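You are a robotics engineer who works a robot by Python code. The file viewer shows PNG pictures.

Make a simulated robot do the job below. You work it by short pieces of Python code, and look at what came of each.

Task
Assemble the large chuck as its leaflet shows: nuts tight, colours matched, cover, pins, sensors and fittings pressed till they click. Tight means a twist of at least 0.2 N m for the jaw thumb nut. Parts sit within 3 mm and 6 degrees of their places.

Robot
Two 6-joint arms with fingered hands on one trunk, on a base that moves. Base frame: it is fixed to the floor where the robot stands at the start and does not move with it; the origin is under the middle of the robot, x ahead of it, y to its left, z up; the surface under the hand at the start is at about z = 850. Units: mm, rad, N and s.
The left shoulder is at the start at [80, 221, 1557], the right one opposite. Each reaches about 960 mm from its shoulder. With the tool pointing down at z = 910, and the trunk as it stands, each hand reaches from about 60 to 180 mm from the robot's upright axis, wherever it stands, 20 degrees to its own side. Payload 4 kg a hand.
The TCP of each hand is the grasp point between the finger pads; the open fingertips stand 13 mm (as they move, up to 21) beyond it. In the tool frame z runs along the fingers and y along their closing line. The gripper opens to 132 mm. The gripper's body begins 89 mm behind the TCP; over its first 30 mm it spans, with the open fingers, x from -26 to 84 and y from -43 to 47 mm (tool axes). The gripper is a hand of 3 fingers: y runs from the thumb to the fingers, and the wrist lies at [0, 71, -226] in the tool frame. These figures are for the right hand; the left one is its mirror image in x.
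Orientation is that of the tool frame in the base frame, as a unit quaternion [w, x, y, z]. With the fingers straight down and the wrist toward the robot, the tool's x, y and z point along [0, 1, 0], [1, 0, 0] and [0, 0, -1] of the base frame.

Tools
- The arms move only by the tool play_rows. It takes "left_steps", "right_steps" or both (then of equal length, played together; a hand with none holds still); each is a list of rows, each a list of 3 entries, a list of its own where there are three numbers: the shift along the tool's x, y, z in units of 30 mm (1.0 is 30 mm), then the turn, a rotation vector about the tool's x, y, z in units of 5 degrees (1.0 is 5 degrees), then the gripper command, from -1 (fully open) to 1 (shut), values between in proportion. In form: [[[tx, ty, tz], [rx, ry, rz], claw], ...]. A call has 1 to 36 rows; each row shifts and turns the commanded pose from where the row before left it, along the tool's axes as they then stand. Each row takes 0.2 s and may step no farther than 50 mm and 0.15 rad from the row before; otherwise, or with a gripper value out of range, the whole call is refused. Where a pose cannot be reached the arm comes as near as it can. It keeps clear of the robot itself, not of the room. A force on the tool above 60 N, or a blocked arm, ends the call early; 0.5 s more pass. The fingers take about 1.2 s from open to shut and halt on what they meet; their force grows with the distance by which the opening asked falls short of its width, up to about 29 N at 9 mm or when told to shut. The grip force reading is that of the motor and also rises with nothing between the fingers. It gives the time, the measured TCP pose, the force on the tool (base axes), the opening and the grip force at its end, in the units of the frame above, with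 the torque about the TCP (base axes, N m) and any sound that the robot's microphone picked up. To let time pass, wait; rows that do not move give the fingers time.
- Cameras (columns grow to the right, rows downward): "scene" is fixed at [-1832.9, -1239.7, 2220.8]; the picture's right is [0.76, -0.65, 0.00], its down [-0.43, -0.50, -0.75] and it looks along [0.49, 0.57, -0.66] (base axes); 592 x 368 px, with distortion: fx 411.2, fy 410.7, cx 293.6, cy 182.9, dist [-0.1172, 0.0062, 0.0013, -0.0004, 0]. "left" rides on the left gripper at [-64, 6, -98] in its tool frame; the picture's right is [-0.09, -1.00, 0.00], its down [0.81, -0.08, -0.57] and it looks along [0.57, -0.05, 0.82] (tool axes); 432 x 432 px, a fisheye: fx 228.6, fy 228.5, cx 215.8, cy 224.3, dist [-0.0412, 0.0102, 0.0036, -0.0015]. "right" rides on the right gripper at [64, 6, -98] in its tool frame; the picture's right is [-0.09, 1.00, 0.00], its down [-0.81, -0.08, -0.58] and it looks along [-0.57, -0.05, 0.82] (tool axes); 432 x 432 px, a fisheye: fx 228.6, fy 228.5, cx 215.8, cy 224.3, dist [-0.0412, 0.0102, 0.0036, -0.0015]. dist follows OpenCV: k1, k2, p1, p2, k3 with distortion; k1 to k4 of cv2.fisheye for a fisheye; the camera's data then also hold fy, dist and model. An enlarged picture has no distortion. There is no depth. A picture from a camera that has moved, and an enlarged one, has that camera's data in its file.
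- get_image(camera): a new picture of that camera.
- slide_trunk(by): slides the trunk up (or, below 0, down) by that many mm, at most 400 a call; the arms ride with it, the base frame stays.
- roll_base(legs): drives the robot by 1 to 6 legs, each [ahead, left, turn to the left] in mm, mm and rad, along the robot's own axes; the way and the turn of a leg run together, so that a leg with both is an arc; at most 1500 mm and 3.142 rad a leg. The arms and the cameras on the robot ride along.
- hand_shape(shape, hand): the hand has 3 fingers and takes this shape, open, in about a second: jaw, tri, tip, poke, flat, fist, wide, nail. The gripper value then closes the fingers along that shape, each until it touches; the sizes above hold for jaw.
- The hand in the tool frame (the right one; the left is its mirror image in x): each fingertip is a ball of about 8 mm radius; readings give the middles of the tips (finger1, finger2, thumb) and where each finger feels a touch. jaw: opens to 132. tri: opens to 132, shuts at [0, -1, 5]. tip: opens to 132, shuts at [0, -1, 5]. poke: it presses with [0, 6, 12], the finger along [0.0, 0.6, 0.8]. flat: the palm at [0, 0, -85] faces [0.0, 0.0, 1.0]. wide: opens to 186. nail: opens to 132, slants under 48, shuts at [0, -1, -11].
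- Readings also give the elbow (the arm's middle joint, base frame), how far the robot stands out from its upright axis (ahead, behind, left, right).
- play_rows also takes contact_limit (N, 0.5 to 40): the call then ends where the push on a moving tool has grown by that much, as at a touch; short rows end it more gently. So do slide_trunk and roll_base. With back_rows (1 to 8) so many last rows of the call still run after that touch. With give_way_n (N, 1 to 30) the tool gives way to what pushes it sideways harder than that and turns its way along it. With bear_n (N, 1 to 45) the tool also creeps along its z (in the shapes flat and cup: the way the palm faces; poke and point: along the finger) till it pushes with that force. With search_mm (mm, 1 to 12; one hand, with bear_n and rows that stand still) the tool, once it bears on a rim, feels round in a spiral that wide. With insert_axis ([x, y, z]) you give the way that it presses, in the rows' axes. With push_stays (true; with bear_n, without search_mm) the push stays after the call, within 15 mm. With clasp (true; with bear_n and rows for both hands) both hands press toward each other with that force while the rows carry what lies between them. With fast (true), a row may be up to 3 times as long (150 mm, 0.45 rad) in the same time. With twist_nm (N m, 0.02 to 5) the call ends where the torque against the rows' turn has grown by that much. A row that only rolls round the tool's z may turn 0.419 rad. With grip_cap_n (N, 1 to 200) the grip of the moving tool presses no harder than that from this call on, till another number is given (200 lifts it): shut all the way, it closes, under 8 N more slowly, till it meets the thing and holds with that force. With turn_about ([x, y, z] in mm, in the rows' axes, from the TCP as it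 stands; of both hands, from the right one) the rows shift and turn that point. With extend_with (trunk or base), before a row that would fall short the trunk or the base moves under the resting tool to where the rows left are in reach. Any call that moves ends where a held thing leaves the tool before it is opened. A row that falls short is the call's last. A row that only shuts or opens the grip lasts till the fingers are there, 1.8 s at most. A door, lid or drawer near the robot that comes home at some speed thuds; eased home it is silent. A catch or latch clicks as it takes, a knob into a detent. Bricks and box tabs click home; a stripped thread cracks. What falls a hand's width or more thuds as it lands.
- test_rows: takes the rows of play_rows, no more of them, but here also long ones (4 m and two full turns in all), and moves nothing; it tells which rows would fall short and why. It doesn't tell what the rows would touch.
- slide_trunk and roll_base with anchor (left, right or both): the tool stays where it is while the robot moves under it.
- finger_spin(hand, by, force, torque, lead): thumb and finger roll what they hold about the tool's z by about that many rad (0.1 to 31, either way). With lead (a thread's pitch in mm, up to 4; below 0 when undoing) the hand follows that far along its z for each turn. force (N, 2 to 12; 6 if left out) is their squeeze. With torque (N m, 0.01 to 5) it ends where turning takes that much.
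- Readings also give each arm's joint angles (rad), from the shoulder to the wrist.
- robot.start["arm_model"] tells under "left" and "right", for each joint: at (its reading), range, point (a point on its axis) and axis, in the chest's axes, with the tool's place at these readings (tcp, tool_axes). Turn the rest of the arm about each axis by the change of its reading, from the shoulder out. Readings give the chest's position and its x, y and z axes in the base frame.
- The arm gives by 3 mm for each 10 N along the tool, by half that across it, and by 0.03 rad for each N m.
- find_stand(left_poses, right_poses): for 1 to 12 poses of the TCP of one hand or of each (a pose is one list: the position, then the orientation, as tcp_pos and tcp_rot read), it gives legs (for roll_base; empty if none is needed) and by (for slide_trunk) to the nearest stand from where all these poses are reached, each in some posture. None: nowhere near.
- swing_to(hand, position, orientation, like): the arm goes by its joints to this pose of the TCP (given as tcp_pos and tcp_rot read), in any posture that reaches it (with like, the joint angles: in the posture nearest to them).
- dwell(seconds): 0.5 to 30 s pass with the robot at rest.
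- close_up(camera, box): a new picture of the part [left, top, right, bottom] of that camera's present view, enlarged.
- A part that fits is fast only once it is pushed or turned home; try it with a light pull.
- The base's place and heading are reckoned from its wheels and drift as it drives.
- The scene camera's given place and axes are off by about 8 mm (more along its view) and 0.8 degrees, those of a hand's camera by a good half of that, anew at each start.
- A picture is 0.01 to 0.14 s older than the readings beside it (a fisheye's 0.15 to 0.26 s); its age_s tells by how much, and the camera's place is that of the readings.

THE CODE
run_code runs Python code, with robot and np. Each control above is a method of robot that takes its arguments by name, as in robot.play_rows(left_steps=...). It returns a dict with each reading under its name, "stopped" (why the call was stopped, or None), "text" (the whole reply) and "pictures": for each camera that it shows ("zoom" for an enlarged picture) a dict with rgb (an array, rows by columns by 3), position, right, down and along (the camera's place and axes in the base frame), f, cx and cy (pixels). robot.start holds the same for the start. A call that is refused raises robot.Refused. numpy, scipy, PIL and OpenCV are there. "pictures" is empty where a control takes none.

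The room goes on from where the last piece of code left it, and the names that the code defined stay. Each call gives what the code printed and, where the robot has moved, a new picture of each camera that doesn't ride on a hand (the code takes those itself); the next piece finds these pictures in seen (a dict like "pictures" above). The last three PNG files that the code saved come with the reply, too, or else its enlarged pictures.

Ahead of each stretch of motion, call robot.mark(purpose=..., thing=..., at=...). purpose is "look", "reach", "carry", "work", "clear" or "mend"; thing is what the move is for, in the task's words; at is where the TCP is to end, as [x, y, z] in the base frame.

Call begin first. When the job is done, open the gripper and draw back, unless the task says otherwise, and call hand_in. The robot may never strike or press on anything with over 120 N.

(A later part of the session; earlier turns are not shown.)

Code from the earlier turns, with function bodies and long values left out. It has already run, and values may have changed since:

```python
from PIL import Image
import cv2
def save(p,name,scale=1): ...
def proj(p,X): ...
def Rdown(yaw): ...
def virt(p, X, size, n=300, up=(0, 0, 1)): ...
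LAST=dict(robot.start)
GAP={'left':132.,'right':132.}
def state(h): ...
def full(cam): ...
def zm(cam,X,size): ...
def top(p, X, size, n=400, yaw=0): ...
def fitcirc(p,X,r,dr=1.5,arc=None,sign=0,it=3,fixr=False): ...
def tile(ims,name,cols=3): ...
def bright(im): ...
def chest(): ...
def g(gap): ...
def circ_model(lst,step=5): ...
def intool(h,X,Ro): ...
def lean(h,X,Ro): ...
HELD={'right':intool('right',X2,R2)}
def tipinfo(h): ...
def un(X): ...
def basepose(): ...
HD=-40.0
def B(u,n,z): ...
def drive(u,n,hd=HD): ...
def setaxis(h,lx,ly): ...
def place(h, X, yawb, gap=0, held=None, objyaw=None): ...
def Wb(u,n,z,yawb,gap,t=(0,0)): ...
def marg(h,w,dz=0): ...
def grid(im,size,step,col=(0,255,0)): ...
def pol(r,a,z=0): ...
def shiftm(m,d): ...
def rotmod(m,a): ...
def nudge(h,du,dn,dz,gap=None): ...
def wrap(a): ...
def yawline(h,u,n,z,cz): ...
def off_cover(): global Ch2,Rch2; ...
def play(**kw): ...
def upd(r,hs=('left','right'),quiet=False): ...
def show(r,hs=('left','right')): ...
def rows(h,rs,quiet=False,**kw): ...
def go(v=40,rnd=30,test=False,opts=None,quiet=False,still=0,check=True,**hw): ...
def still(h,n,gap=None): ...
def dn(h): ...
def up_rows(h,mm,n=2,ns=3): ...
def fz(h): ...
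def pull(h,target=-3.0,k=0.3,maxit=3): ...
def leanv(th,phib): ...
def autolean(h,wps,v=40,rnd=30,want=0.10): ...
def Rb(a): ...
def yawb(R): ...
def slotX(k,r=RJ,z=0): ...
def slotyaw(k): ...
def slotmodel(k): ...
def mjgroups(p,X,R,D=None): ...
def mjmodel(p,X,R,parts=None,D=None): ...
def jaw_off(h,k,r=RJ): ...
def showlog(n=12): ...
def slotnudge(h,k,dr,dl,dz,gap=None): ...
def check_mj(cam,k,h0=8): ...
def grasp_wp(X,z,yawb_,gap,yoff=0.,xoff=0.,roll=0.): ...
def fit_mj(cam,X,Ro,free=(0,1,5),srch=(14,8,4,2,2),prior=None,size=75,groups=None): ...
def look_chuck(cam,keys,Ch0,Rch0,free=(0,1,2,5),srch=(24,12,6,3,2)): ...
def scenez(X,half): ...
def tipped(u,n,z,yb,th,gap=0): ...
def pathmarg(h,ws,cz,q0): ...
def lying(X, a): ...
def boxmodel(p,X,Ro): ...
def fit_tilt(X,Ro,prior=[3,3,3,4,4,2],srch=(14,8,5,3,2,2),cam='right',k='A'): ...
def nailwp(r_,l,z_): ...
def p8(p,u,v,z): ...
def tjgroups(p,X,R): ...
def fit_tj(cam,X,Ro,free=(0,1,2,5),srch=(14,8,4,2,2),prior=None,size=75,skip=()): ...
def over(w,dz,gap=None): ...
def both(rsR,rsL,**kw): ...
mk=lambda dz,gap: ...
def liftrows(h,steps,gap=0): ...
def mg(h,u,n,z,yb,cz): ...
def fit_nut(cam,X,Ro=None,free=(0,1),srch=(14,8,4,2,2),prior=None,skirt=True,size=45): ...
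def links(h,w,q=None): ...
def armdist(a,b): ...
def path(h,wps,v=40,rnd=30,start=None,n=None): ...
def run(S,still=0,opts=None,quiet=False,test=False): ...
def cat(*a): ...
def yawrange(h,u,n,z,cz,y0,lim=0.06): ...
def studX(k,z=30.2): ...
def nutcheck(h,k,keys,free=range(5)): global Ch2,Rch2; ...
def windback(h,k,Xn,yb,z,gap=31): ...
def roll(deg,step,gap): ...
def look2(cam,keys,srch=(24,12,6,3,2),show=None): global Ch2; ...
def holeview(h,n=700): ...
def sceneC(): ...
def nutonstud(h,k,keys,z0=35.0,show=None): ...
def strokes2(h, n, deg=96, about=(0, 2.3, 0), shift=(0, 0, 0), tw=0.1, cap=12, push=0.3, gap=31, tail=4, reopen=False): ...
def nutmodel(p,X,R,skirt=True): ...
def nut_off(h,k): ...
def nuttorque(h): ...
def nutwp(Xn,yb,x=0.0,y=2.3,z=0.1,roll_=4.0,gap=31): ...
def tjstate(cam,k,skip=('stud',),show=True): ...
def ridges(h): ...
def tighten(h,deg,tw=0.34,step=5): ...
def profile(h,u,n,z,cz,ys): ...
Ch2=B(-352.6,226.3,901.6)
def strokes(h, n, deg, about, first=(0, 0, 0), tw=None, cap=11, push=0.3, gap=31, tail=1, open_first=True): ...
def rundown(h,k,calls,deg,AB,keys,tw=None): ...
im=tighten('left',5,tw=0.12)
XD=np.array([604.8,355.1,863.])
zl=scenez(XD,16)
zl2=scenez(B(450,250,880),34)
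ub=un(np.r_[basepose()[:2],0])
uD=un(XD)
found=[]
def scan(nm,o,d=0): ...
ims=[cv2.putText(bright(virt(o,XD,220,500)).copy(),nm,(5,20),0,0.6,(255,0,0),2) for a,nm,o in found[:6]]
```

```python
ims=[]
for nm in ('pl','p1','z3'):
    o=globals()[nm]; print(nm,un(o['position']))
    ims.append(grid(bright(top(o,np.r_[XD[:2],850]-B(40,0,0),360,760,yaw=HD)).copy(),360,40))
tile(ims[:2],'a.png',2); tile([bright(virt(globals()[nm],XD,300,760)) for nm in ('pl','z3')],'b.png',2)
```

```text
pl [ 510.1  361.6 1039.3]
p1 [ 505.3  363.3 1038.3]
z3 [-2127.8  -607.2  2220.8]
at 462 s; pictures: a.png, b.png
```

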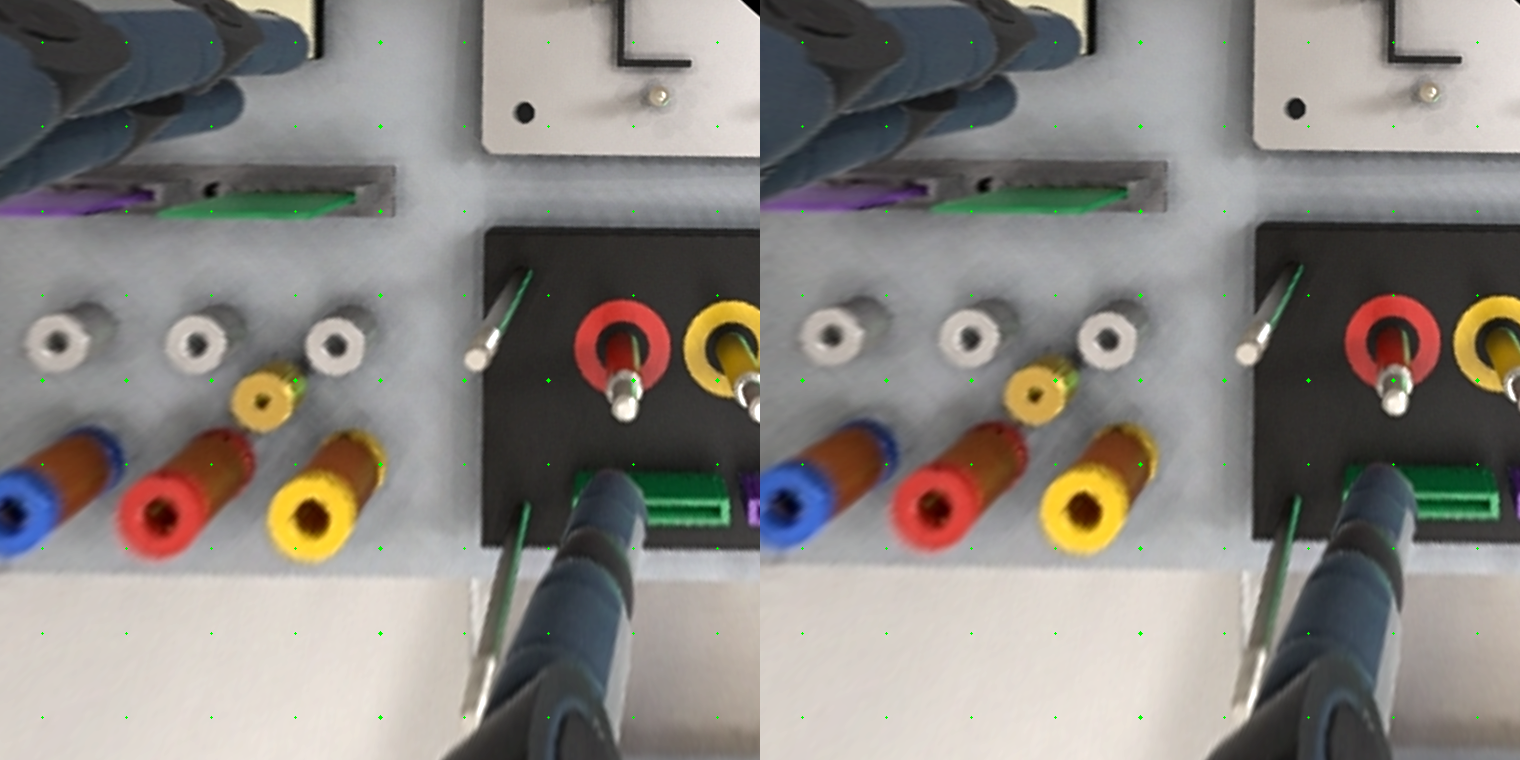

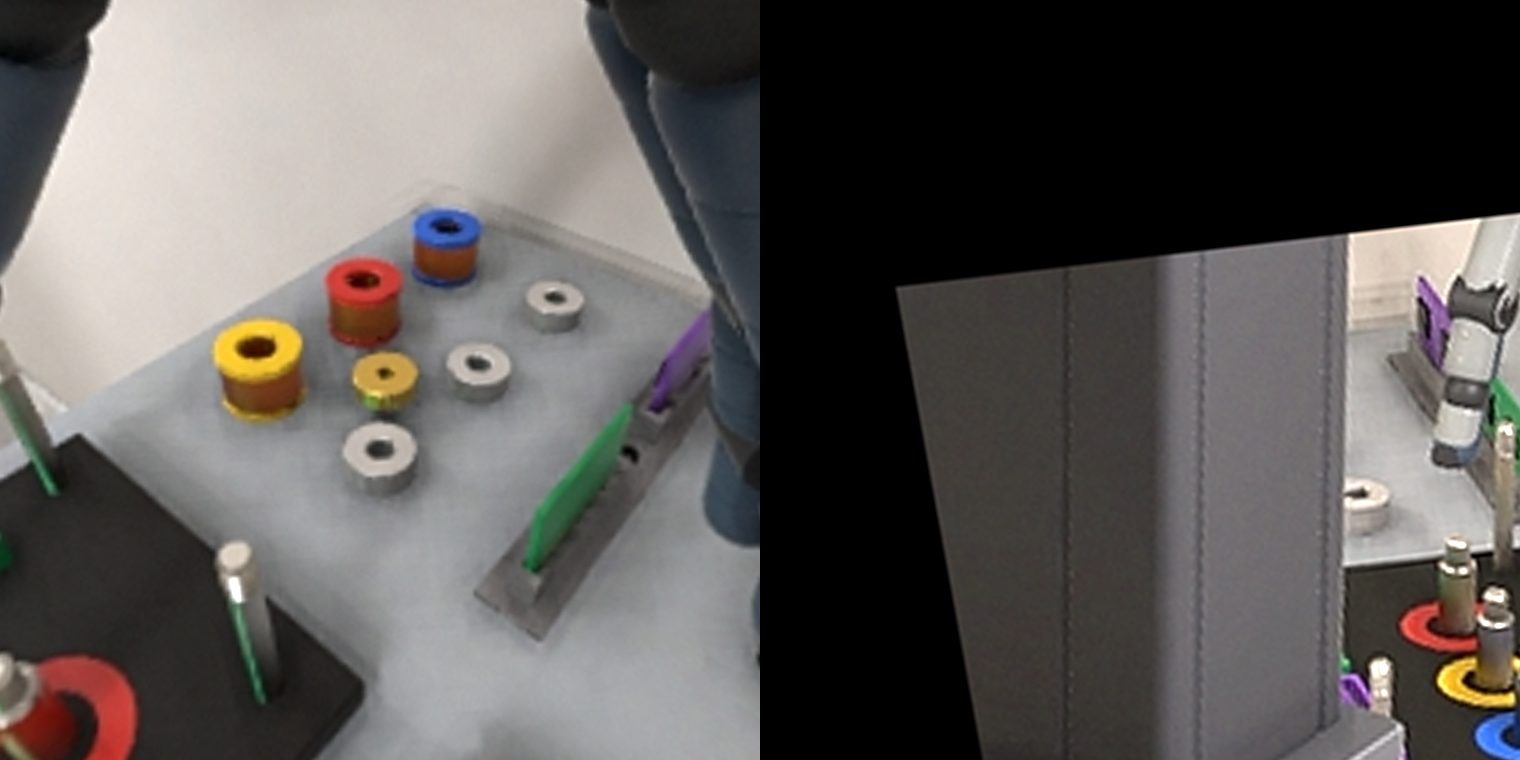

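```python
robot.mark(purpose='clear',thing='thumb nut',at=(state('left')[:3]+[0,0,4]).tolist())
r=rows('left',[mk(0,24),mk(-1,31),mk(-2,33)]+still('left',2,33),quiet=True)
im=nutonstud('left','A',['red','yellow','green'],z0=33.8); ridges('left'); C,i1=tjstate('left','A')
sl=state('left'); wl=Wb(163,235,1000,-95,30)
SL=path('left',[over(sl,60),Wb(-100,240,1005,-135,30),wl],48,40)
run(dict(left=SL),test=True)
tile([im,cv2.resize(i1,(800,800))],'a.png',2)
```

```text
chuck [-352.7  226.1  901.8] (75, 405)
nut left [-353.2  276.5  935.5] tilt [ 0.1 -0.1] (120, 164)
in tool [1.02, 2.17, 3.9] axis lean deg (x,y) [1.7 3.7]
nut bottom off stud top (u,n,z) [-0.   0.9 -9.8] top above face 33.7 tilt [ 0.1 -0.1]
TCP above face 37.5 stud axis in tool [1.1 3.  4. ]
  ridge phase 2.5 (of 15), strength 0.47
ring of A in slot frame [-34.1  -4.    0. ] (5, 60) angle about stud 6.6
14 every row is in reach
left fingertips at the last pose, as now bent (base frame): [[260.0, -36.0, 995.0], [277.0, -53.0, 995.0], [305.0, -8.0, 996.0]]
left [0.52, 0.49, 0.5, 0.57, 0.62, 0.66, 0.63, 0.61, 0.6, 0.62, 0.65, 0.69, 0.71, 0.7, 0.7]
at 464 s; pictures: scene, a.png
```

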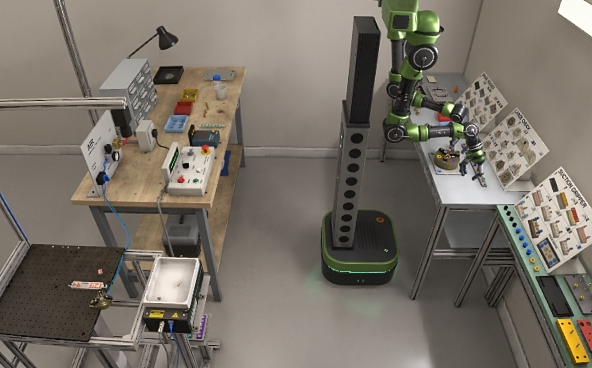

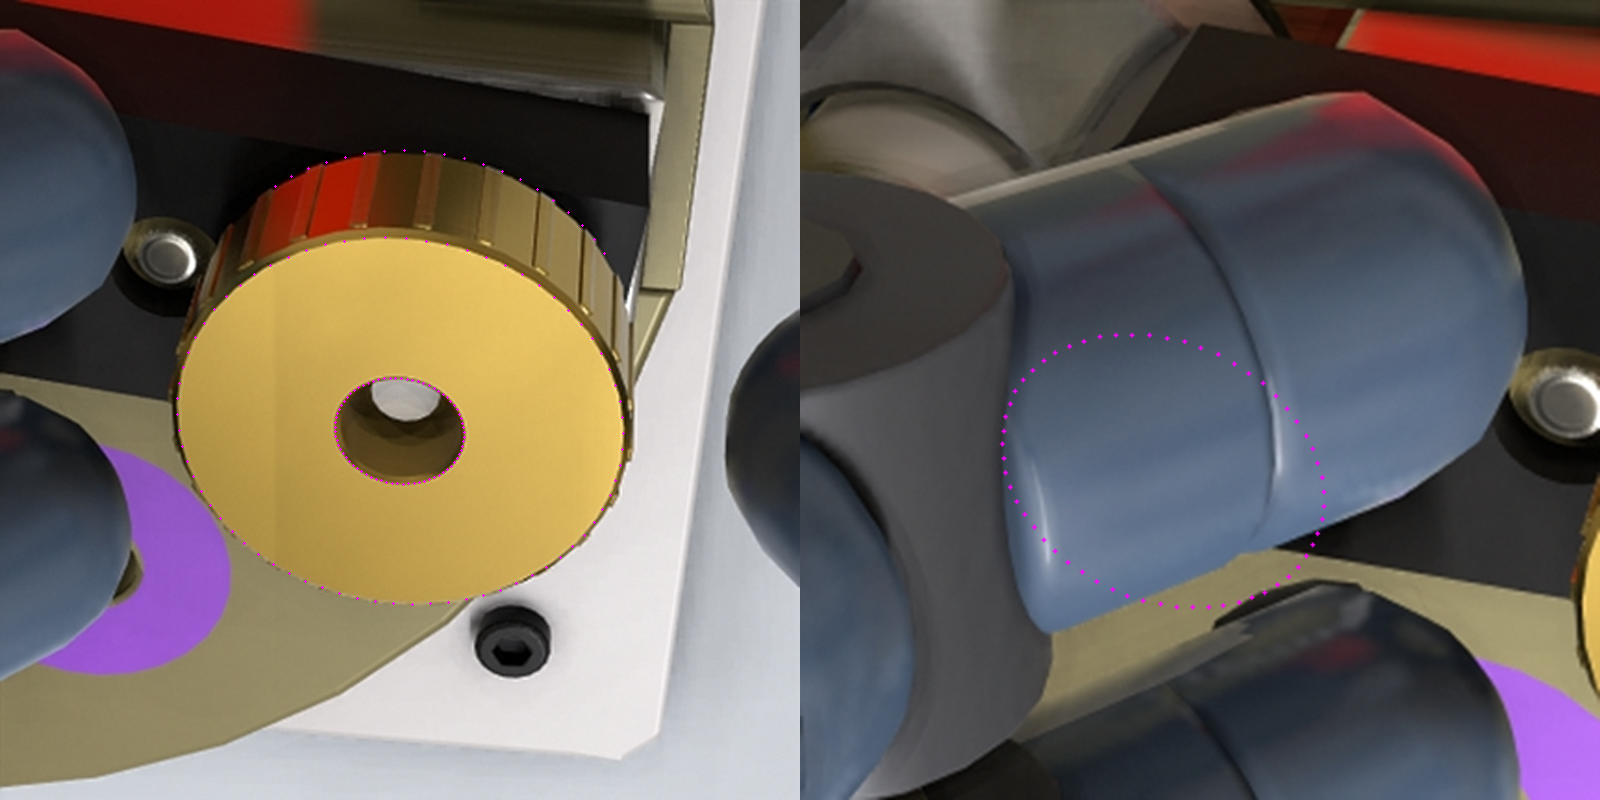

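```python
ChB=Ch2.copy()
robot.mark(purpose='reach',thing='thumb nut',at=B(663,235,1000).tolist())
r=run(dict(left=SL),quiet=True)
r=drive(-341.7+500,-186.6,-40.3)
p=full('left'); save(p,'a.png',2)
zz=zm('left',B(663,230,860),150); im=grid(bright(top(zz,B(663,230,860),150,750,yaw=HD)).copy(),150,10); Image.fromarray(im).save('b.png')
```

```text
[-2.7556252017705334, 499.9923045241504, 0.000632311446285172]
t 470.7 stopped: None
  left unz [ 661.6  236.9 1004. ] yawb -95.4 tilt [-0.2 -0.1] F [ 1.2 -0.6 -0.4] M [0.0, 0.04, 0.0] gap 31.2 gf 0.1
  right unz [-130.2  230.1  996.8] yawb 129.8 tilt [ 0.2 -0.3] F [-1.   0.1 -0.3] M [-0.01, 0.02, -0.02] gap 32.0 gf 0.0
[-39.1 240.2  -0.7] [ 158.9 -184.3    0. ] -40.680003454288446
at 471 s; pictures: scene, a.png, b.png
```

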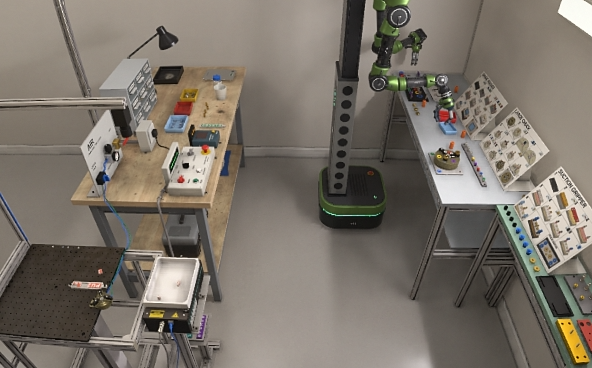

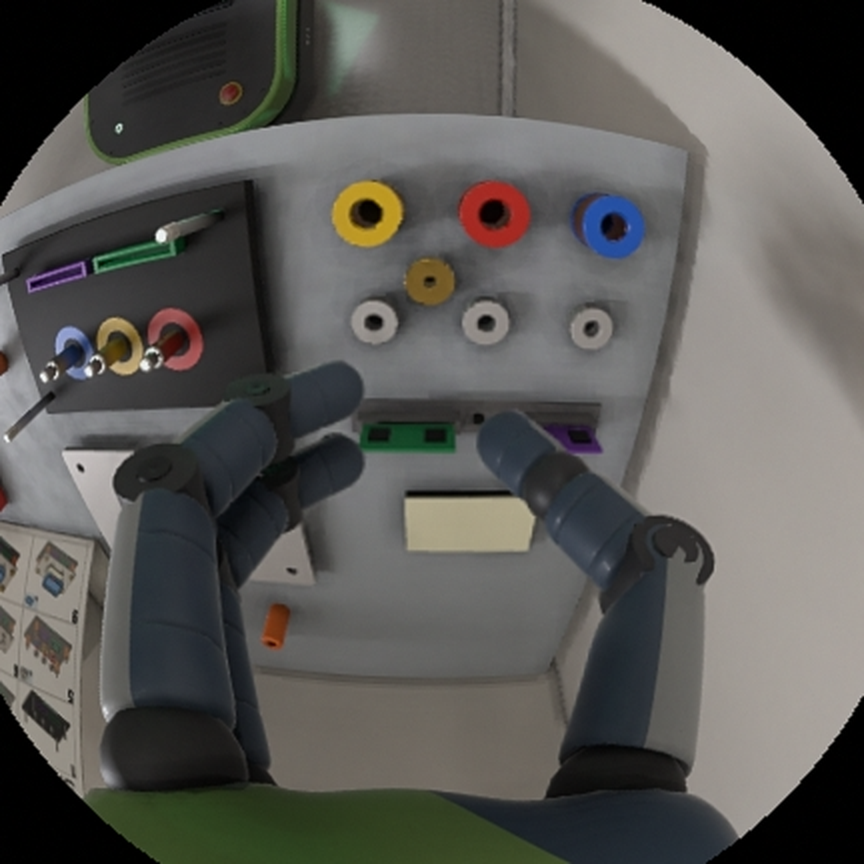

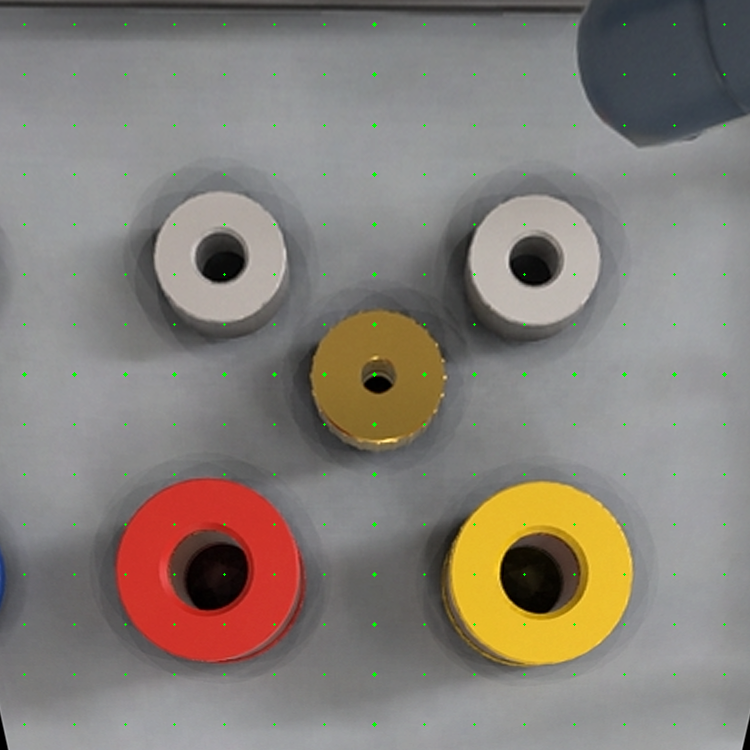

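```python
XnD,_,im=fit_nut('left',B(662.4,229,863.5),srch=(25,14,8,4,2))
zz=zm('left',B(663,230,860),130); OB={}
for nm,X,r_ in (('ringL',B(693.8,253.6,860),13.2),('ringR',B(631.2,253,860),13.2),('red',B(694.5,189.9,875),17.2),('yel',B(632,189.4,875),17.2)):
    C,rr,e=fitcirc(zz,X,r_,1.2,it=3); OB[nm]=(un(C)-un(XnD),rr,10.5 if 'ring' in nm else 25.5); print(nm,un(C)-un(XnD),round(rr,1),round(e,2))
def clearance(yb,gap,y0,x0=0,zt=10.2):
    R=Rdown(yb+HD); out=[]
    for x,yc,sg in ((12,gap/2+7.5,1),(-12,gap/2+7.5,1),(0,-gap/2-7.8,-1)):
        pts=[(x,yc+sg*s*np.sin(np.radians(40)),zt+s*np.cos(np.radians(40)),8+min(1,s/15)) for s in np.arange(0,30,2.)]+[(x+dx,yc+sg*dy,1.5,1.5) for dx in (-4.5,4.5) for dy in (-1.5,2.5)]
        best=99
        for a,b,h_,rad in pts:
            p=un(R@np.array([a-x0,b-y0,0]))
            for c,rr,H_ in OB.values():
                d=np.hypot(p[0]-c[0],p[1]-c[1])-rr; best=min(best,(np.hypot(max(d,0),h_-H_) if h_>H_ else d)-rad)
        out.append(round(best,1))
    return out
for yb in range(-200,-19,10): print(yb,clearance(yb,26,2.0))
```

```text
nut left [662.2 229.  863.5] tilt [0. 0.] (29, 164)
ringL [31.8 24.7 -3.5] 13.0 0.07
ringR [-31.2  24.1  -3.5] 13.0 0.08
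red [ 32.3 -39.3  11.5] 17.2 0.08
yel [-30.4 -40.   11.5] 17.1 0.08
-200 [np.float64(4.2), np.float64(-8.8), np.float64(1.6)]
-190 [np.float64(-1.1), np.float64(-7.8), np.float64(5.8)]
-180 [np.float64(-5.9), np.float64(-4.6), np.float64(10.1)]
-170 [np.float64(-8.9), np.float64(0.5), np.float64(6.4)]
-160 [np.float64(-9.0), np.float64(4.5), np.float64(2.2)]
-150 [np.float64(-7.2), np.float64(-1.2), np.float64(-1.4)]
-140 [np.float64(-3.5), np.float64(-5.8), np.float64(-3.9)]
-130 [np.float64(1.8), np.float64(-8.5), np.float64(-4.9)]
-120 [np.float64(3.7), np.float64(-9.0), np.float64(-4.6)]
-110 [np.float64(0.3), np.float64(-7.4), np.float64(-2.7)]
-100 [np.float64(-2.6), np.float64(-3.4), np.float64(0.5)]
-90 [np.float64(-4.4), np.float64(1.9), np.float64(4.5)]
-80 [np.float64(-4.7), np.float64(6.9), np.float64(7.1)]
-70 [np.float64(-3.8), np.float64(7.2), np.float64(0.8)]
-60 [np.float64(-1.8), np.float64(3.2), np.float64(-5.0)]
-50 [np.float64(1.2), np.float64(-0.3), np.float64(-9.0)]
-40 [np.float64(5.0), np.float64(-2.8), np.float64(-9.7)]
-30 [np.float64(9.2), np.float64(-4.4), np.float64(-9.0)]
-20 [np.float64(6.0), np.float64(-4.7), np.float64(-5.6)]
at 471 s; pictures: 1301_zoom.png, 1302_zoom.png
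```

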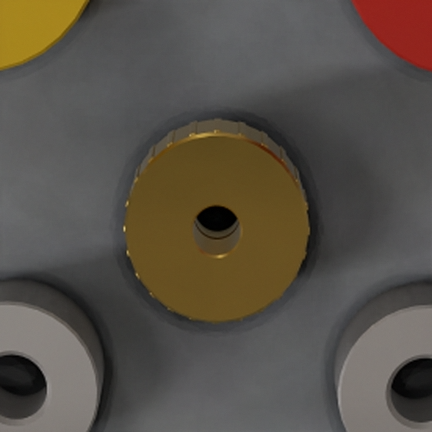

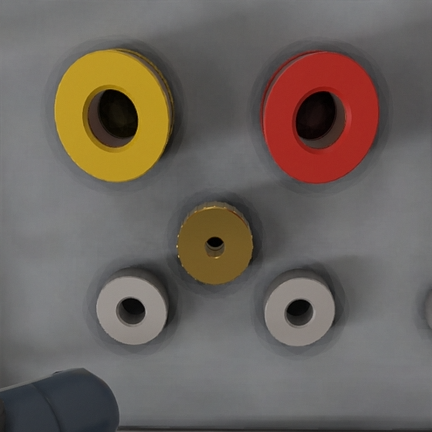

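```python
for yb in (-10,-5,0,5,10): print(yb,[clearance(yb,gp,y0) for gp,y0 in ((26,2.0),(28,0),(28,2),(24,2))])
uD=un(XnD); cz=chest()[0][2]
for dz in (0,-30,-60): print(dz,[[mg('left',uD[0],uD[1],z,yb,cz+dz) for yb in (-60,-30,0)] for z in (865,910,960)])
zz=zm('left',XnD,34); 
for r_ in (3.66,12.62):
    C,rr,e=fitcirc(zz,XnD,r_,0.7,it=3); print(un(C),rr,e)
Image.fromarray(cv2.resize(bright(zz['rgb']),(800,800),interpolation=cv2.INTER_CUBIC)).save('a.png')
```

```text
-10 [[np.float64(2.5), np.float64(-3.7), np.float64(-0.0)], [np.float64(2.7), np.float64(-5.0), np.float64(0.3)], [np.float64(2.6), np.float64(-4.2), np.float64(-0.3)], [np.float64(2.5), np.float64(-3.3), np.float64(0.3)]]
-5 [[np.float64(0.8), np.float64(-2.7), np.float64(3.1)], [np.float64(0.8), np.float64(-3.6), np.float64(3.3)], [np.float64(0.8), np.float64(-3.0), np.float64(2.9)], [np.float64(1.0), np.float64(-2.4), np.float64(3.3)]]
0 [[np.float64(-0.7), np.float64(-1.4), np.float64(4.5)], [np.float64(-1.2), np.float64(-1.8), np.float64(4.6)], [np.float64(-0.9), np.float64(-1.6), np.float64(4.4)], [np.float64(-0.5), np.float64(-1.1), np.float64(4.6)]]
5 [[np.float64(-2.0), np.float64(0.2), np.float64(1.4)], [np.float64(-2.9), np.float64(0.2), np.float64(1.6)], [np.float64(-2.3), np.float64(0.1), np.float64(1.2)], [np.float64(-1.7), np.float64(0.3), np.float64(1.6)]]
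10 [[np.float64(-3.1), np.float64(1.9), np.float64(-1.7)], [np.float64(-4.4), np.float64(2.1), np.float64(-1.4)], [np.float64(-3.5), np.float64(1.9), np.float64(-2.0)], [np.float64(-2.6), np.float64(1.8), np.float64(-1.4)]]
0 [[0.66, 0.4, 0.25], [0.54, 0.26, 0.07], [0.42, 0.13, -0.08]]
-30 [[0.58, 0.3, 0.12], [0.47, 0.18, -0.03], [0.35, 0.06, -0.17]]
-60 [[0.5, 0.22, 0.02], [0.4, 0.11, -0.11], [0.29, -0.01, -0.25]]
[662.5 229.  863.5] 3.393306283194142 0.031000550473422983
[662.5 228.9 863.5] 13.077280621657835 0.07313330138110885
at 471 s; pictures: a.png
```

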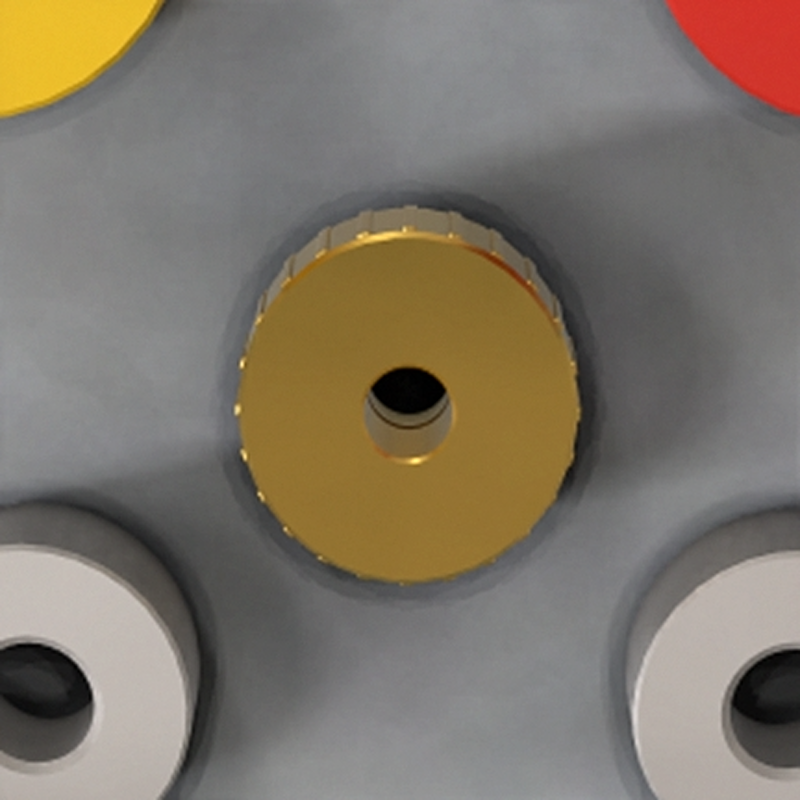

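```python
import inspect
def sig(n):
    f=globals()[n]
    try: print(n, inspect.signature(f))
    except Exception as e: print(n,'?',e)
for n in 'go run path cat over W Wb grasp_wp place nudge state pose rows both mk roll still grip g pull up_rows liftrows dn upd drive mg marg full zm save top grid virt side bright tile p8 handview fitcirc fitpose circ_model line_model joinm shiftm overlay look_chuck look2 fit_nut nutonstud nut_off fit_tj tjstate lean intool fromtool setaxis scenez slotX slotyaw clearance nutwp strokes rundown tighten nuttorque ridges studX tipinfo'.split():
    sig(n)
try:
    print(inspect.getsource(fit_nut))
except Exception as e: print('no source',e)
print(XnD, HELD, GAP)
```

```text
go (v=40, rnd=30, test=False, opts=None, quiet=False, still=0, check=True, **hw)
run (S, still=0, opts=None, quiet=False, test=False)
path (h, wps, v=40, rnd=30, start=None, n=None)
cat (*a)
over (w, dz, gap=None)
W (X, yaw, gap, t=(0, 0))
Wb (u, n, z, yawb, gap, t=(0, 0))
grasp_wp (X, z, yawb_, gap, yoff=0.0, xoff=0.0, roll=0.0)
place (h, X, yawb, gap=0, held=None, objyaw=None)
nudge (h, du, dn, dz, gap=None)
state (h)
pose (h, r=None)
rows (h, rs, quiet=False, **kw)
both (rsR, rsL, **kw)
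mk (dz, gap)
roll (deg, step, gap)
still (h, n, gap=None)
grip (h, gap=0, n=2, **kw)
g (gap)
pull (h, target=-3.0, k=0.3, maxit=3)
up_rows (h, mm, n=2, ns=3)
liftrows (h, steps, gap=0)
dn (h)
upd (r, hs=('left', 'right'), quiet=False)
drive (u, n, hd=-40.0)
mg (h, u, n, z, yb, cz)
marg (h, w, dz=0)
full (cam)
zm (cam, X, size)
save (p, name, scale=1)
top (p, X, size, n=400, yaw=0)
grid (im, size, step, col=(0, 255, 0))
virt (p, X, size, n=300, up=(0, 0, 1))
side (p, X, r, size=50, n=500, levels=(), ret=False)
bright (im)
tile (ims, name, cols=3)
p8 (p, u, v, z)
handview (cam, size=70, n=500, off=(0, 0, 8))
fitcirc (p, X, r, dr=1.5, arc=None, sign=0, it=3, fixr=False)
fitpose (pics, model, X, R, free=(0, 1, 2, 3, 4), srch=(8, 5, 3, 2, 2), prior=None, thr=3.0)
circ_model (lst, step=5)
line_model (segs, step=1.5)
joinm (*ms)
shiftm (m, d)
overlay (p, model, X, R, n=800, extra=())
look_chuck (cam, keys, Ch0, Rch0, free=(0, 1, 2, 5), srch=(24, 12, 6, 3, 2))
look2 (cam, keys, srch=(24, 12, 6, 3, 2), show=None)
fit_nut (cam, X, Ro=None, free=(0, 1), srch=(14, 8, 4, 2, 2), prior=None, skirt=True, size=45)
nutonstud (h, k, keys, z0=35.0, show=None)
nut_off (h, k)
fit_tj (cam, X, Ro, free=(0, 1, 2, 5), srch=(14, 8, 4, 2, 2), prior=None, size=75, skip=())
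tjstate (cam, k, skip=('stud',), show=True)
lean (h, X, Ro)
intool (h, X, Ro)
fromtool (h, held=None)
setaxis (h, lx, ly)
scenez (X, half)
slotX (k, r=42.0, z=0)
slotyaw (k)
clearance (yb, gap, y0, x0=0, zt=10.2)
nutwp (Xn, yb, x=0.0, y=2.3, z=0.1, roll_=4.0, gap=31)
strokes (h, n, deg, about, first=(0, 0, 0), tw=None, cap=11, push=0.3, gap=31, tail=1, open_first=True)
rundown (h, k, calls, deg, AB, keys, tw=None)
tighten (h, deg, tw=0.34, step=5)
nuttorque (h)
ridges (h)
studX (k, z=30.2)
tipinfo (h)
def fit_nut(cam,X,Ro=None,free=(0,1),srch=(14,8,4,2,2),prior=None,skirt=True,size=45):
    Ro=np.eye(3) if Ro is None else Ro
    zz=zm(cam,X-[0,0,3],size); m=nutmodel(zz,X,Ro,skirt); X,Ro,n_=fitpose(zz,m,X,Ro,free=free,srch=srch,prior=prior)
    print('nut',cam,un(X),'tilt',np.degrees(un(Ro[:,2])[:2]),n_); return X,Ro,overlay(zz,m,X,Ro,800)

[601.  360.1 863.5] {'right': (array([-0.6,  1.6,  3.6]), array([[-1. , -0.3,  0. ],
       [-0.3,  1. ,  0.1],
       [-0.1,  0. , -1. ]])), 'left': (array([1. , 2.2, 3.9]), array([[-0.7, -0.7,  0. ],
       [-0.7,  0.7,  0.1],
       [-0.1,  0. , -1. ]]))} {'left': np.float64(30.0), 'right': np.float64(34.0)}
at 471 s; pictures: none, as the robot has not moved
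```

```python
Xn,Ro,im=fit_nut('left',XnD,size=110)
print(un(XnD), un(Xn))
im.save('/tmp/a.png') if hasattr(im,'save') else save(im,'a')
save(full('left'),'b',2)
print(state('left'))
```

```text
nut left [662.6 229.2 863.5] tilt [0. 0.] (48, 164)
[662.2 229.  863.5] [662.6 229.2 863.5]
Traceback (most recent call last):
  File "code206", line 3, in <module>
    im.save('/tmp/a.png') if hasattr(im,'save') else save(im,'a')
                                                     ~~~~^^^^^^^^
  File "code1", line 6, in save
    im=Image.fromarray(p['rgb'])
                       ~^^^^^^^
IndexError: only integers, slices (`:`), ellipsis (`...`), numpy.newaxis (`None`) and integer or boolean arrays are valid indices
at 471 s; pictures: 1304_zoom.png
```

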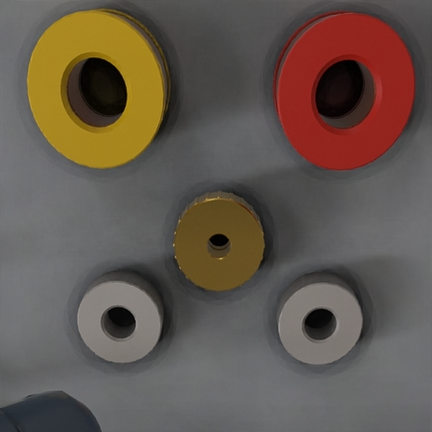

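```python
XnD=Xn.copy()
w_end=grasp_wp(XnD,865,-0.5,26,yoff=2.0)
wps=[grasp_wp(XnD,945,-38,28,yoff=2.0),grasp_wp(XnD,905,-3,26,yoff=2.0),over(w_end,23)]
S=path('left',wps)
run(dict(left=S),still=3,test=True)
print(un(w_end[:3]),w_end)
```

```text
16 every row is in reach
left fingertips at the last pose, as now bent (base frame): [[612.0, 338.0, 882.0], [627.0, 357.0, 882.0], [583.0, 379.0, 883.0]]
left [0.69, 0.66, 0.6, 0.53, 0.47, 0.4, 0.34, 0.28, 0.23, 0.18, 0.14, 0.12, 0.11, 0.15, 0.15, 0.15, 0.15]
[662.6 227.2 865. ] [600.  361.6 865.  -40.5   0.    0.   26. ]
at 471 s; pictures: scene
```

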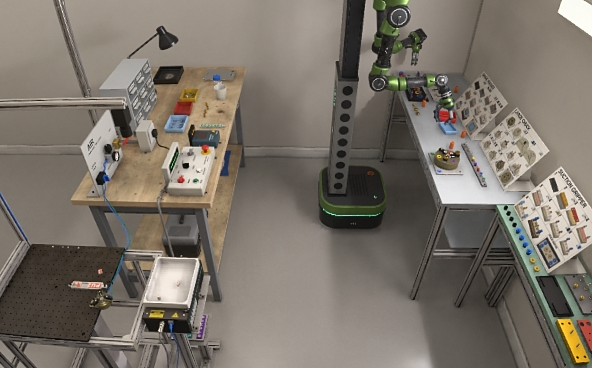

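```python
robot.mark(purpose='reach',thing='thumb nut',at=[float(x) for x in w_end[:3]])
run(dict(left=S),still=3)
Xn,Ro,im=fit_nut('left',XnD,size=100)
print('nut in tool',intool('left',Xn,Ro)[0]); tipinfo('left')
tile([im,full('left')['rgb']],'a',2) if False else None
from PIL import Image
Image.fromarray(im).save('a.png'); save(full('left'),'b',2)
```

```text
t 474.3 stopped: None
  left unz [664.4 227.5 885.5] yawb -0.7 tilt [ 0.2 -0.2] F [-0.1  0.5 -0.4] M [-0.02, 0.02, 0.01] gap 26.5 gf 0.1
     miss left [ 1.8  0.3 -2.5] [-0.2  0.2 -0.2]
nut left [664.3 231.4 863.5] tilt [0. 0.] (110, 164)
nut in tool [-0.2  3.8 22. ]
centres z [880.9 880.3 881.7]
Traceback (most recent call last):
  File "code208", line 7, in <module>
    Image.fromarray(im).save('a.png'); save(full('left'),'b',2)
                                       ~~~~^^^^^^^^^^^^^^^^^^^^
  File "code1", line 8, in save
    im.save(name)
    ~~~~~~~^^^^^^
ValueError: unknown file extension:
at 474 s; pictures: scene, a.png
```

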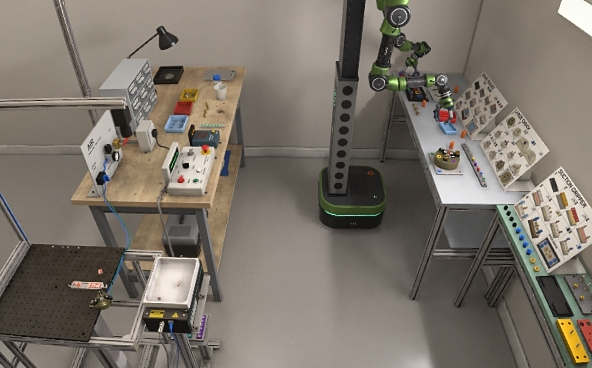

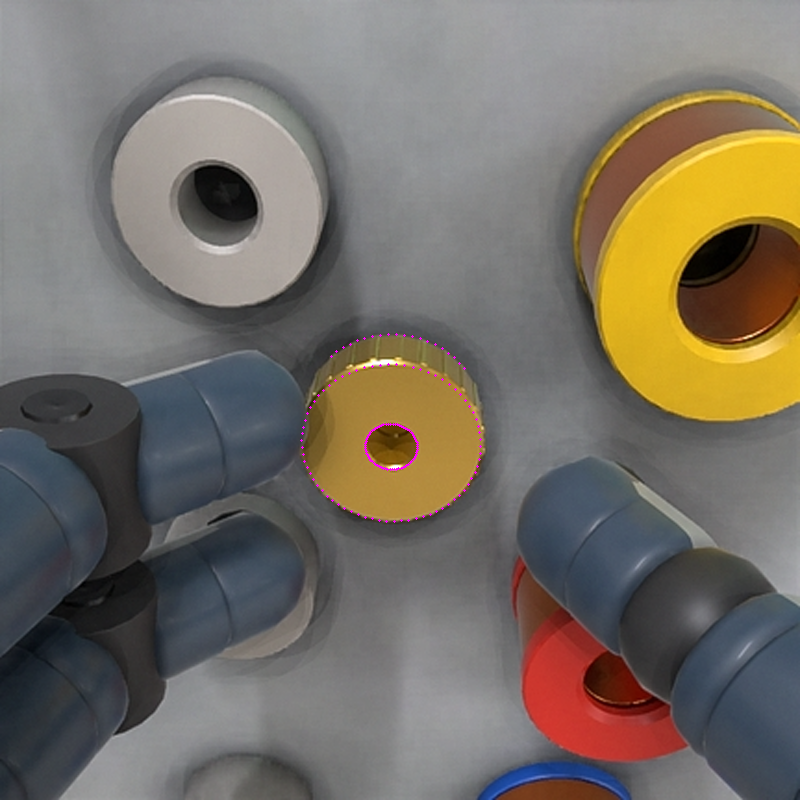

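```python
X3,Ro,im=fit_nut('left',Xn,free=(0,1,2),size=60,srch=(6,4,2,2))
print('nut in tool',intool('left',X3,Ro)[0])
p=full('left')
print(OB, LAST['left_fingertips'])
zz=zm('left',Xn,130)
for k,(c,rr,H_) in OB.items():
    if H_>15: continue
    X=Xn+B(c[0],c[1],0); X[2]=850+H_
    try:
        z2=zm('left',X,50); m=circ_model([((0,0,0),rr,None)]) if False else None
    except Exception as e: print(e)
```

```text
nut left [664.4 231.3 863.2] tilt [0. 0.] (104, 164)
nut in tool [-0.1  3.8 22.3]
{'ringL': (array([31.8, 24.7, -3.5]), np.float64(13.049130600211134), 10.5), 'ringR': (array([-31.2,  24.1,  -3.5]), np.float64(12.98743448880224), 10.5), 'red': (array([ 32.3, -39.3,  11.5]), np.float64(17.18903809148507), 25.5), 'yel': (array([-30.4, -40. ,  11.5]), np.float64(17.076104596384763), 25.5)} [[-11.6, 21.3, 4.6], [12.6, 21.5, 5.3], [-0.2, -21.2, 3.8]]
at 474 s; pictures: 1315_zoom.png, 1316_zoom.png, 1317_zoom.png
```

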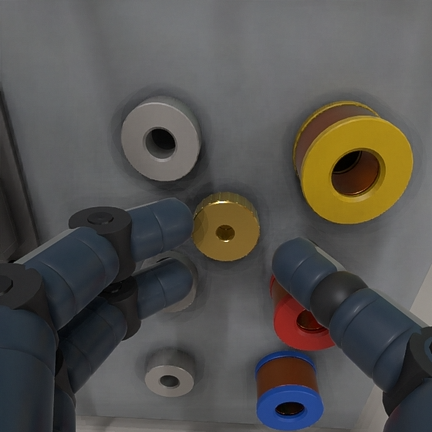

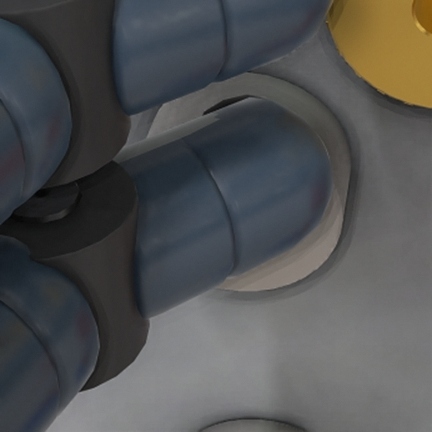

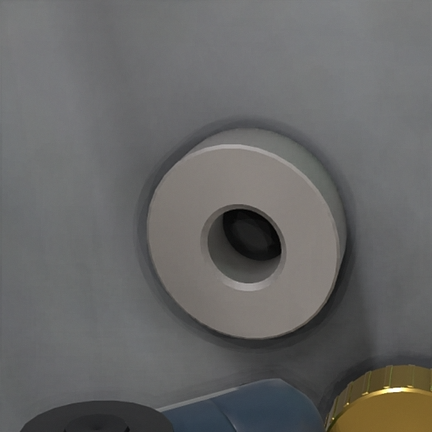

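```python
h='left'; gp=GAP[h]
rs=[[[-0.15/30,1.8/30,4/30],[0,0,0],g(gp)],mk(7,gp),mk(5,gp),mk(3,gp),mk(1.5,gp)]+still(h,2)
r=rows(h,rs,contact_limit=2.5)
tipinfo(h); print(LAST[h+'_touch'],LAST[h+'_fingertips'])
Xn,Ro,im=fit_nut('left',X3,size=100,free=(0,1))
print('nut in tool',intool('left',Xn,Ro)[0])
Image.fromarray(im).save('a.png')
```

```text
t 475.9 stopped: stopped in row 5 (left hand): the force on the tool changed by as much as was asked; the commanded pose now lies on the row's line, as far along as the tool got
  left unz [664.6 228.9 871.1] yawb -0.6 tilt [ 0.1 -0. ] F [ 1.6 -0.4  0.9] M [-0.01, 0.01, 0.06] gap 26.4 gf 0.0
     tips [[-11.9, 19.5, 5.4], [12.6, 21.5, 5.3], [-0.2, -21.2, 3.8]] touch [[-17.4, 22.4, 9.1], None, None]
centres z [865.6 865.8 867.3]
  touch 0 [608.2 334.2 861.9] dist 7.2 down 31 deg
[[-17.4, 22.4, 9.1], None, None] [[-11.9, 19.5, 5.4], [12.6, 21.5, 5.3], [-0.2, -21.2, 3.8]]
nut left [664.9 228.4 863.2] tilt [0. 0.] (108, 164)
nut in tool [ 0.3 -0.5  7.9]
at 476 s; pictures: scene, a.png
```

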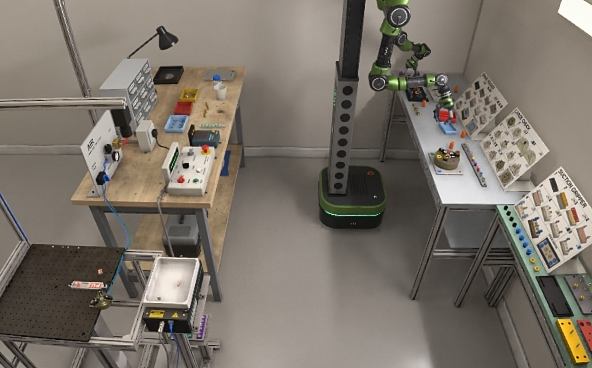

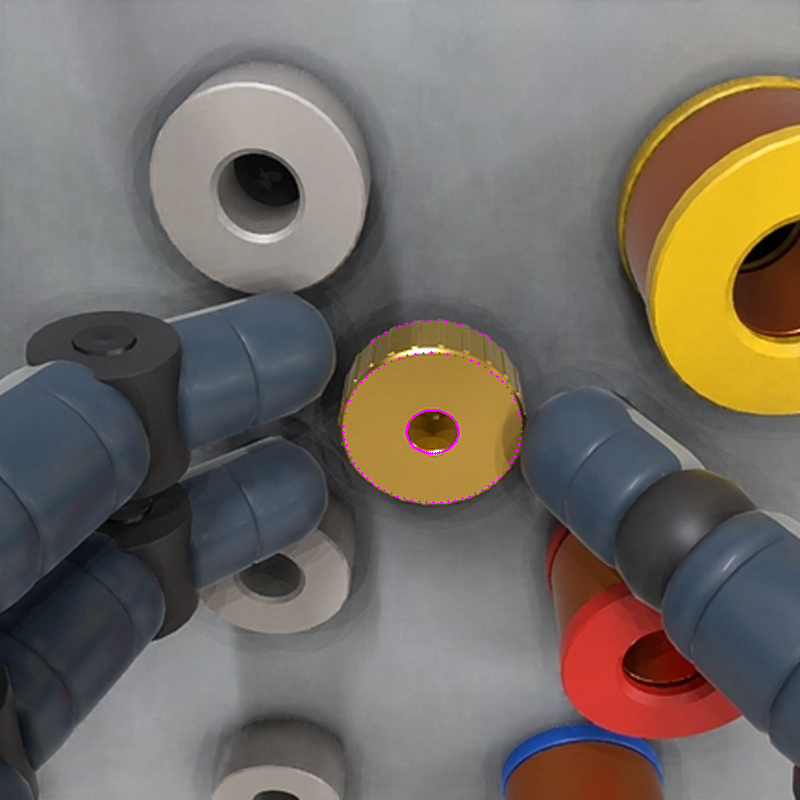

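```python
gp=22.6
rs=[[[0.7/30,-2.5/30,0],[0,0,0],g(gp)],mk(0.5,gp),mk(2.5,gp),mk(2.0,gp)]+still(h,2,gp)
r=rows(h,rs,contact_limit=3.5)
tipinfo(h)
Xn,Ro,im=fit_nut('left',Xn,size=100,free=(0,1,2))
print('nut in tool',intool('left',Xn,Ro)[0])
Image.fromarray(im).save('a.png')
```

```text
t 477.4 stopped: None
  left unz [664.6 226.5 865.6] yawb -0.3 tilt [-0.  0.] F [ 0.7 -0.1  1.2] M [0.0, -0.02, 0.0] gap 22.0 gf 0.0
     tips [[-12.0, 19.7, 4.1], [11.5, 18.5, 5.9], [-0.7, -20.1, 3.5]] touch [[-17.0, 25.8, 4.9], None, None]
centres z [861.5 859.7 862.1]
  touch 0 [609.4 333.9 860.7] dist 7.9 down 6 deg
nut left [664.  228.7 863.4] tilt [0. 0.] (124, 164)
nut in tool [-0.6  2.1  2.2]
at 477 s; pictures: scene, a.png
```

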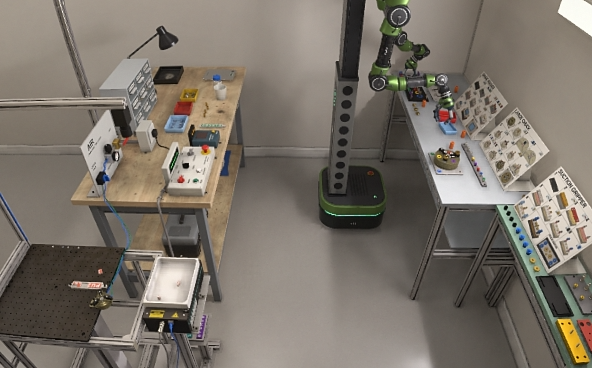

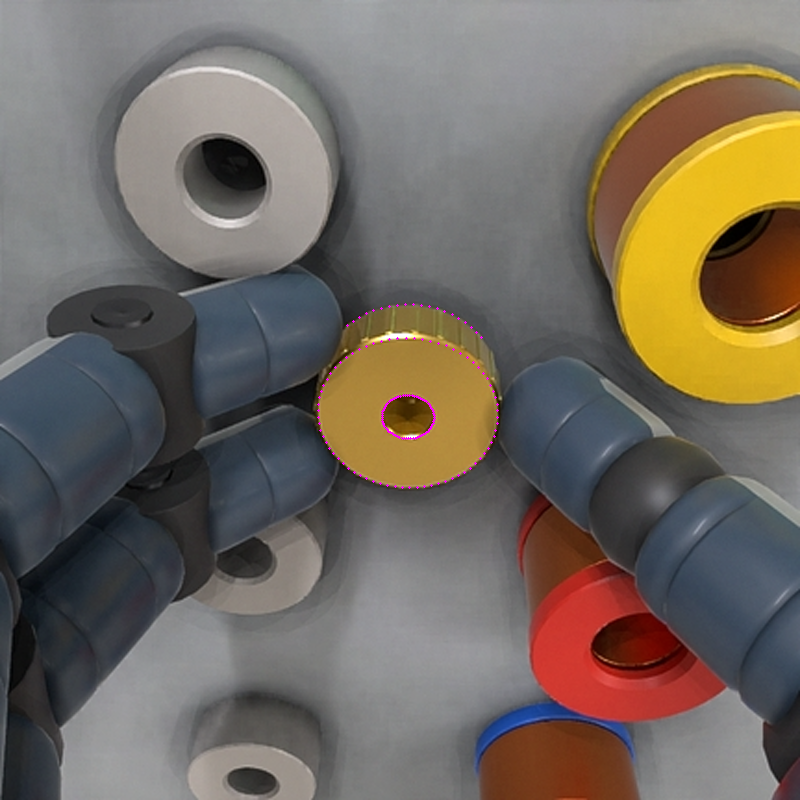

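```python
r=rows(h,still(h,3,22.6)+still(h,3,0),bear_n=2.5,grip_cap_n=8)
tipinfo(h)
Xn,Ro,im=fit_nut('left',Xn,size=70,free=range(5),prior=[2,2,2,2,2,2])
HELD[h]=lean(h,Xn,Ro)
Image.fromarray(im).save('a.png')
```

```text
t 479.8 stopped: None
  left unz [665.1 227.6 864.5] yawb -0.2 tilt [0.1 0. ] F [ 1.2 -0.2  1.7] M [-0.06, 0.0, 0.03] gap 18.7 gf 7.1
     tips [[-11.5, 17.3, 5.0], [11.9, 16.9, 5.9], [-0.6, -17.1, 3.9]] touch [[-11.5, 14.6, 5.0], [7.8, 11.3, 5.6], [-0.2, -10.6, 4.5]]
centres z [859.4 858.6 860.6]
  touch 0 [605.6 345.1 859.5] dist 2.7 down -0 deg
  touch 1 [615.5 361.9 858.9] dist 6.9 down -3 deg
  touch 2 [593.6 370.  860. ] dist 6.5 down 5 deg
nut left [664.7 230.5 863.6] tilt [-0.7  1. ] (118, 164)
in tool [-0.39, 2.91, 0.84] axis lean deg (x,y) [-0.6  0.9]
at 480 s; pictures: scene, a.png
```

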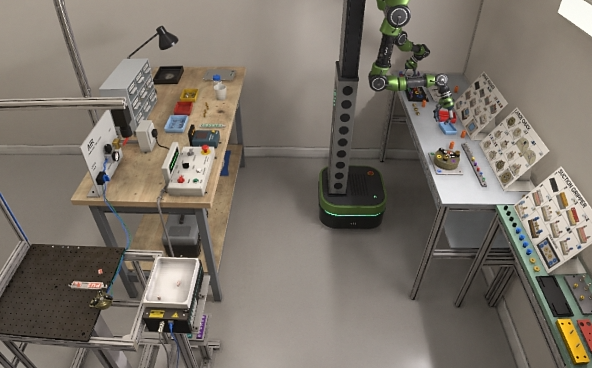

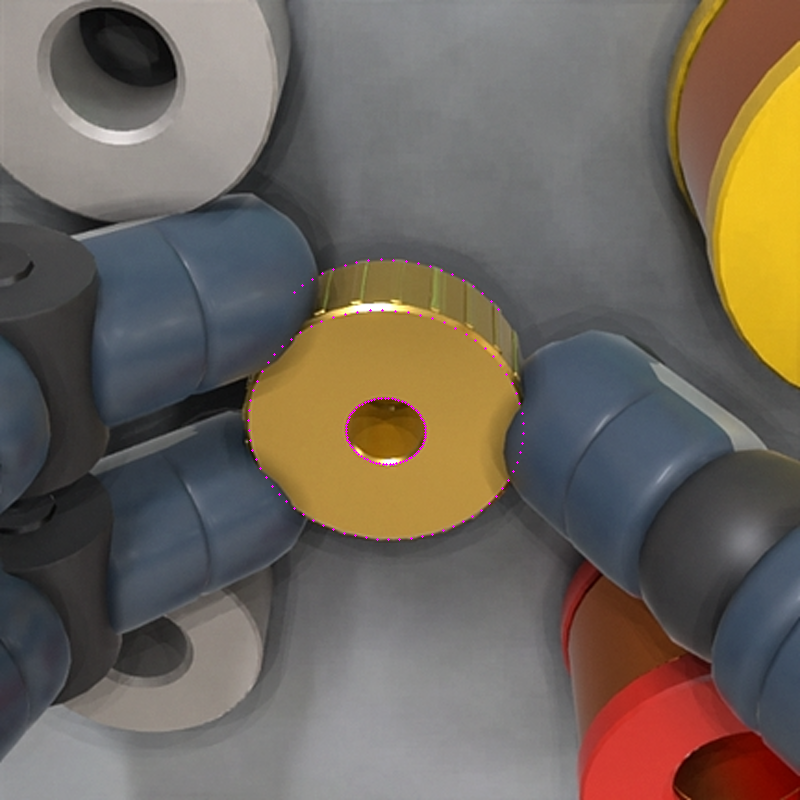

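```python
sB=un(studX('B')); print('studB',sB,'base',un(np.r_[basepose()[:2],0]),np.degrees(basepose()[2]))
bp=un(np.r_[basepose()[:2],0]); tgt=np.array([-299,-262.])
rel=sB[:2]-tgt; print(rel)
s0=state(h); s0[6]=0
up=cat(np.array([s0,over(s0,4),over(s0,12),over(s0,26)]))
u0=un(s0[:3])
wps=[Wb(u0[0]-3,u0[1],935,-30,0),Wb(u0[0]-30,u0[1],990,-65,0),Wb(u0[0]-130,u0[1]+10,1005,-90,0),Wb(bp[0]+rel[0],bp[1]+rel[1],1000,-92,0)]
S=cat(up,path(h,wps,start=up[-1]))
SR=np.array([state('right')]*len(S))
run(dict(left=S,right=SR),still=1,test=True)
```

```text
studB [-309.   201.1  932. ] base [ 159.1 -184.4    0. ] -40.680003454288446
[-10.  463.1]
26 left hand would fall short: row 23, 24 (row 23: joint 5 at its end (1 is at the shoulder); short by 19.0 mm and 0.0 rad; no clear posture reaches the last pose from here; it does with the base -100.0 mm ahead and 0.0 to the left; it does with the tool turned by [-0.175, -0.192, 0.0] rad about the base axes; with extend_with the robot looks for a place from which the rows are in reach)
left fingert
arm distance [562, 560, 556, 551, 545, 534, 525, 515, 505, 496, 487, 477, 467, 456, 448, 444, 442, 441, 409, 371, 334, 297, 261, 225, 192, 177, 177]
left [0.24, 0.22, 0.19, 0.13, 0.13, 0.13, 0.15, 0.18, 0.21, 0.25, 0.29, 0.33, 0.37, 0.39, 0.42, 0.4, 0.34, 0.27, 0.2, 0.14, 0.09, 0.05, 0.01, -0.01, -0.03, -0.03, -0.03]
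right [0.61, 0.61, 0.61, 0.61, 0.61, 0.61, 0.61, 0.61, 0.61, 0.61, 0.61, 0.61, 0.61, 0.61, 0.61, 0.61, 0.61, 0.61, 0.61, 0.61, 0.61, 0.61, 0.61, 0.61, 0.61, 0.61, 0.61]
at 480 s; pictures: scene
```

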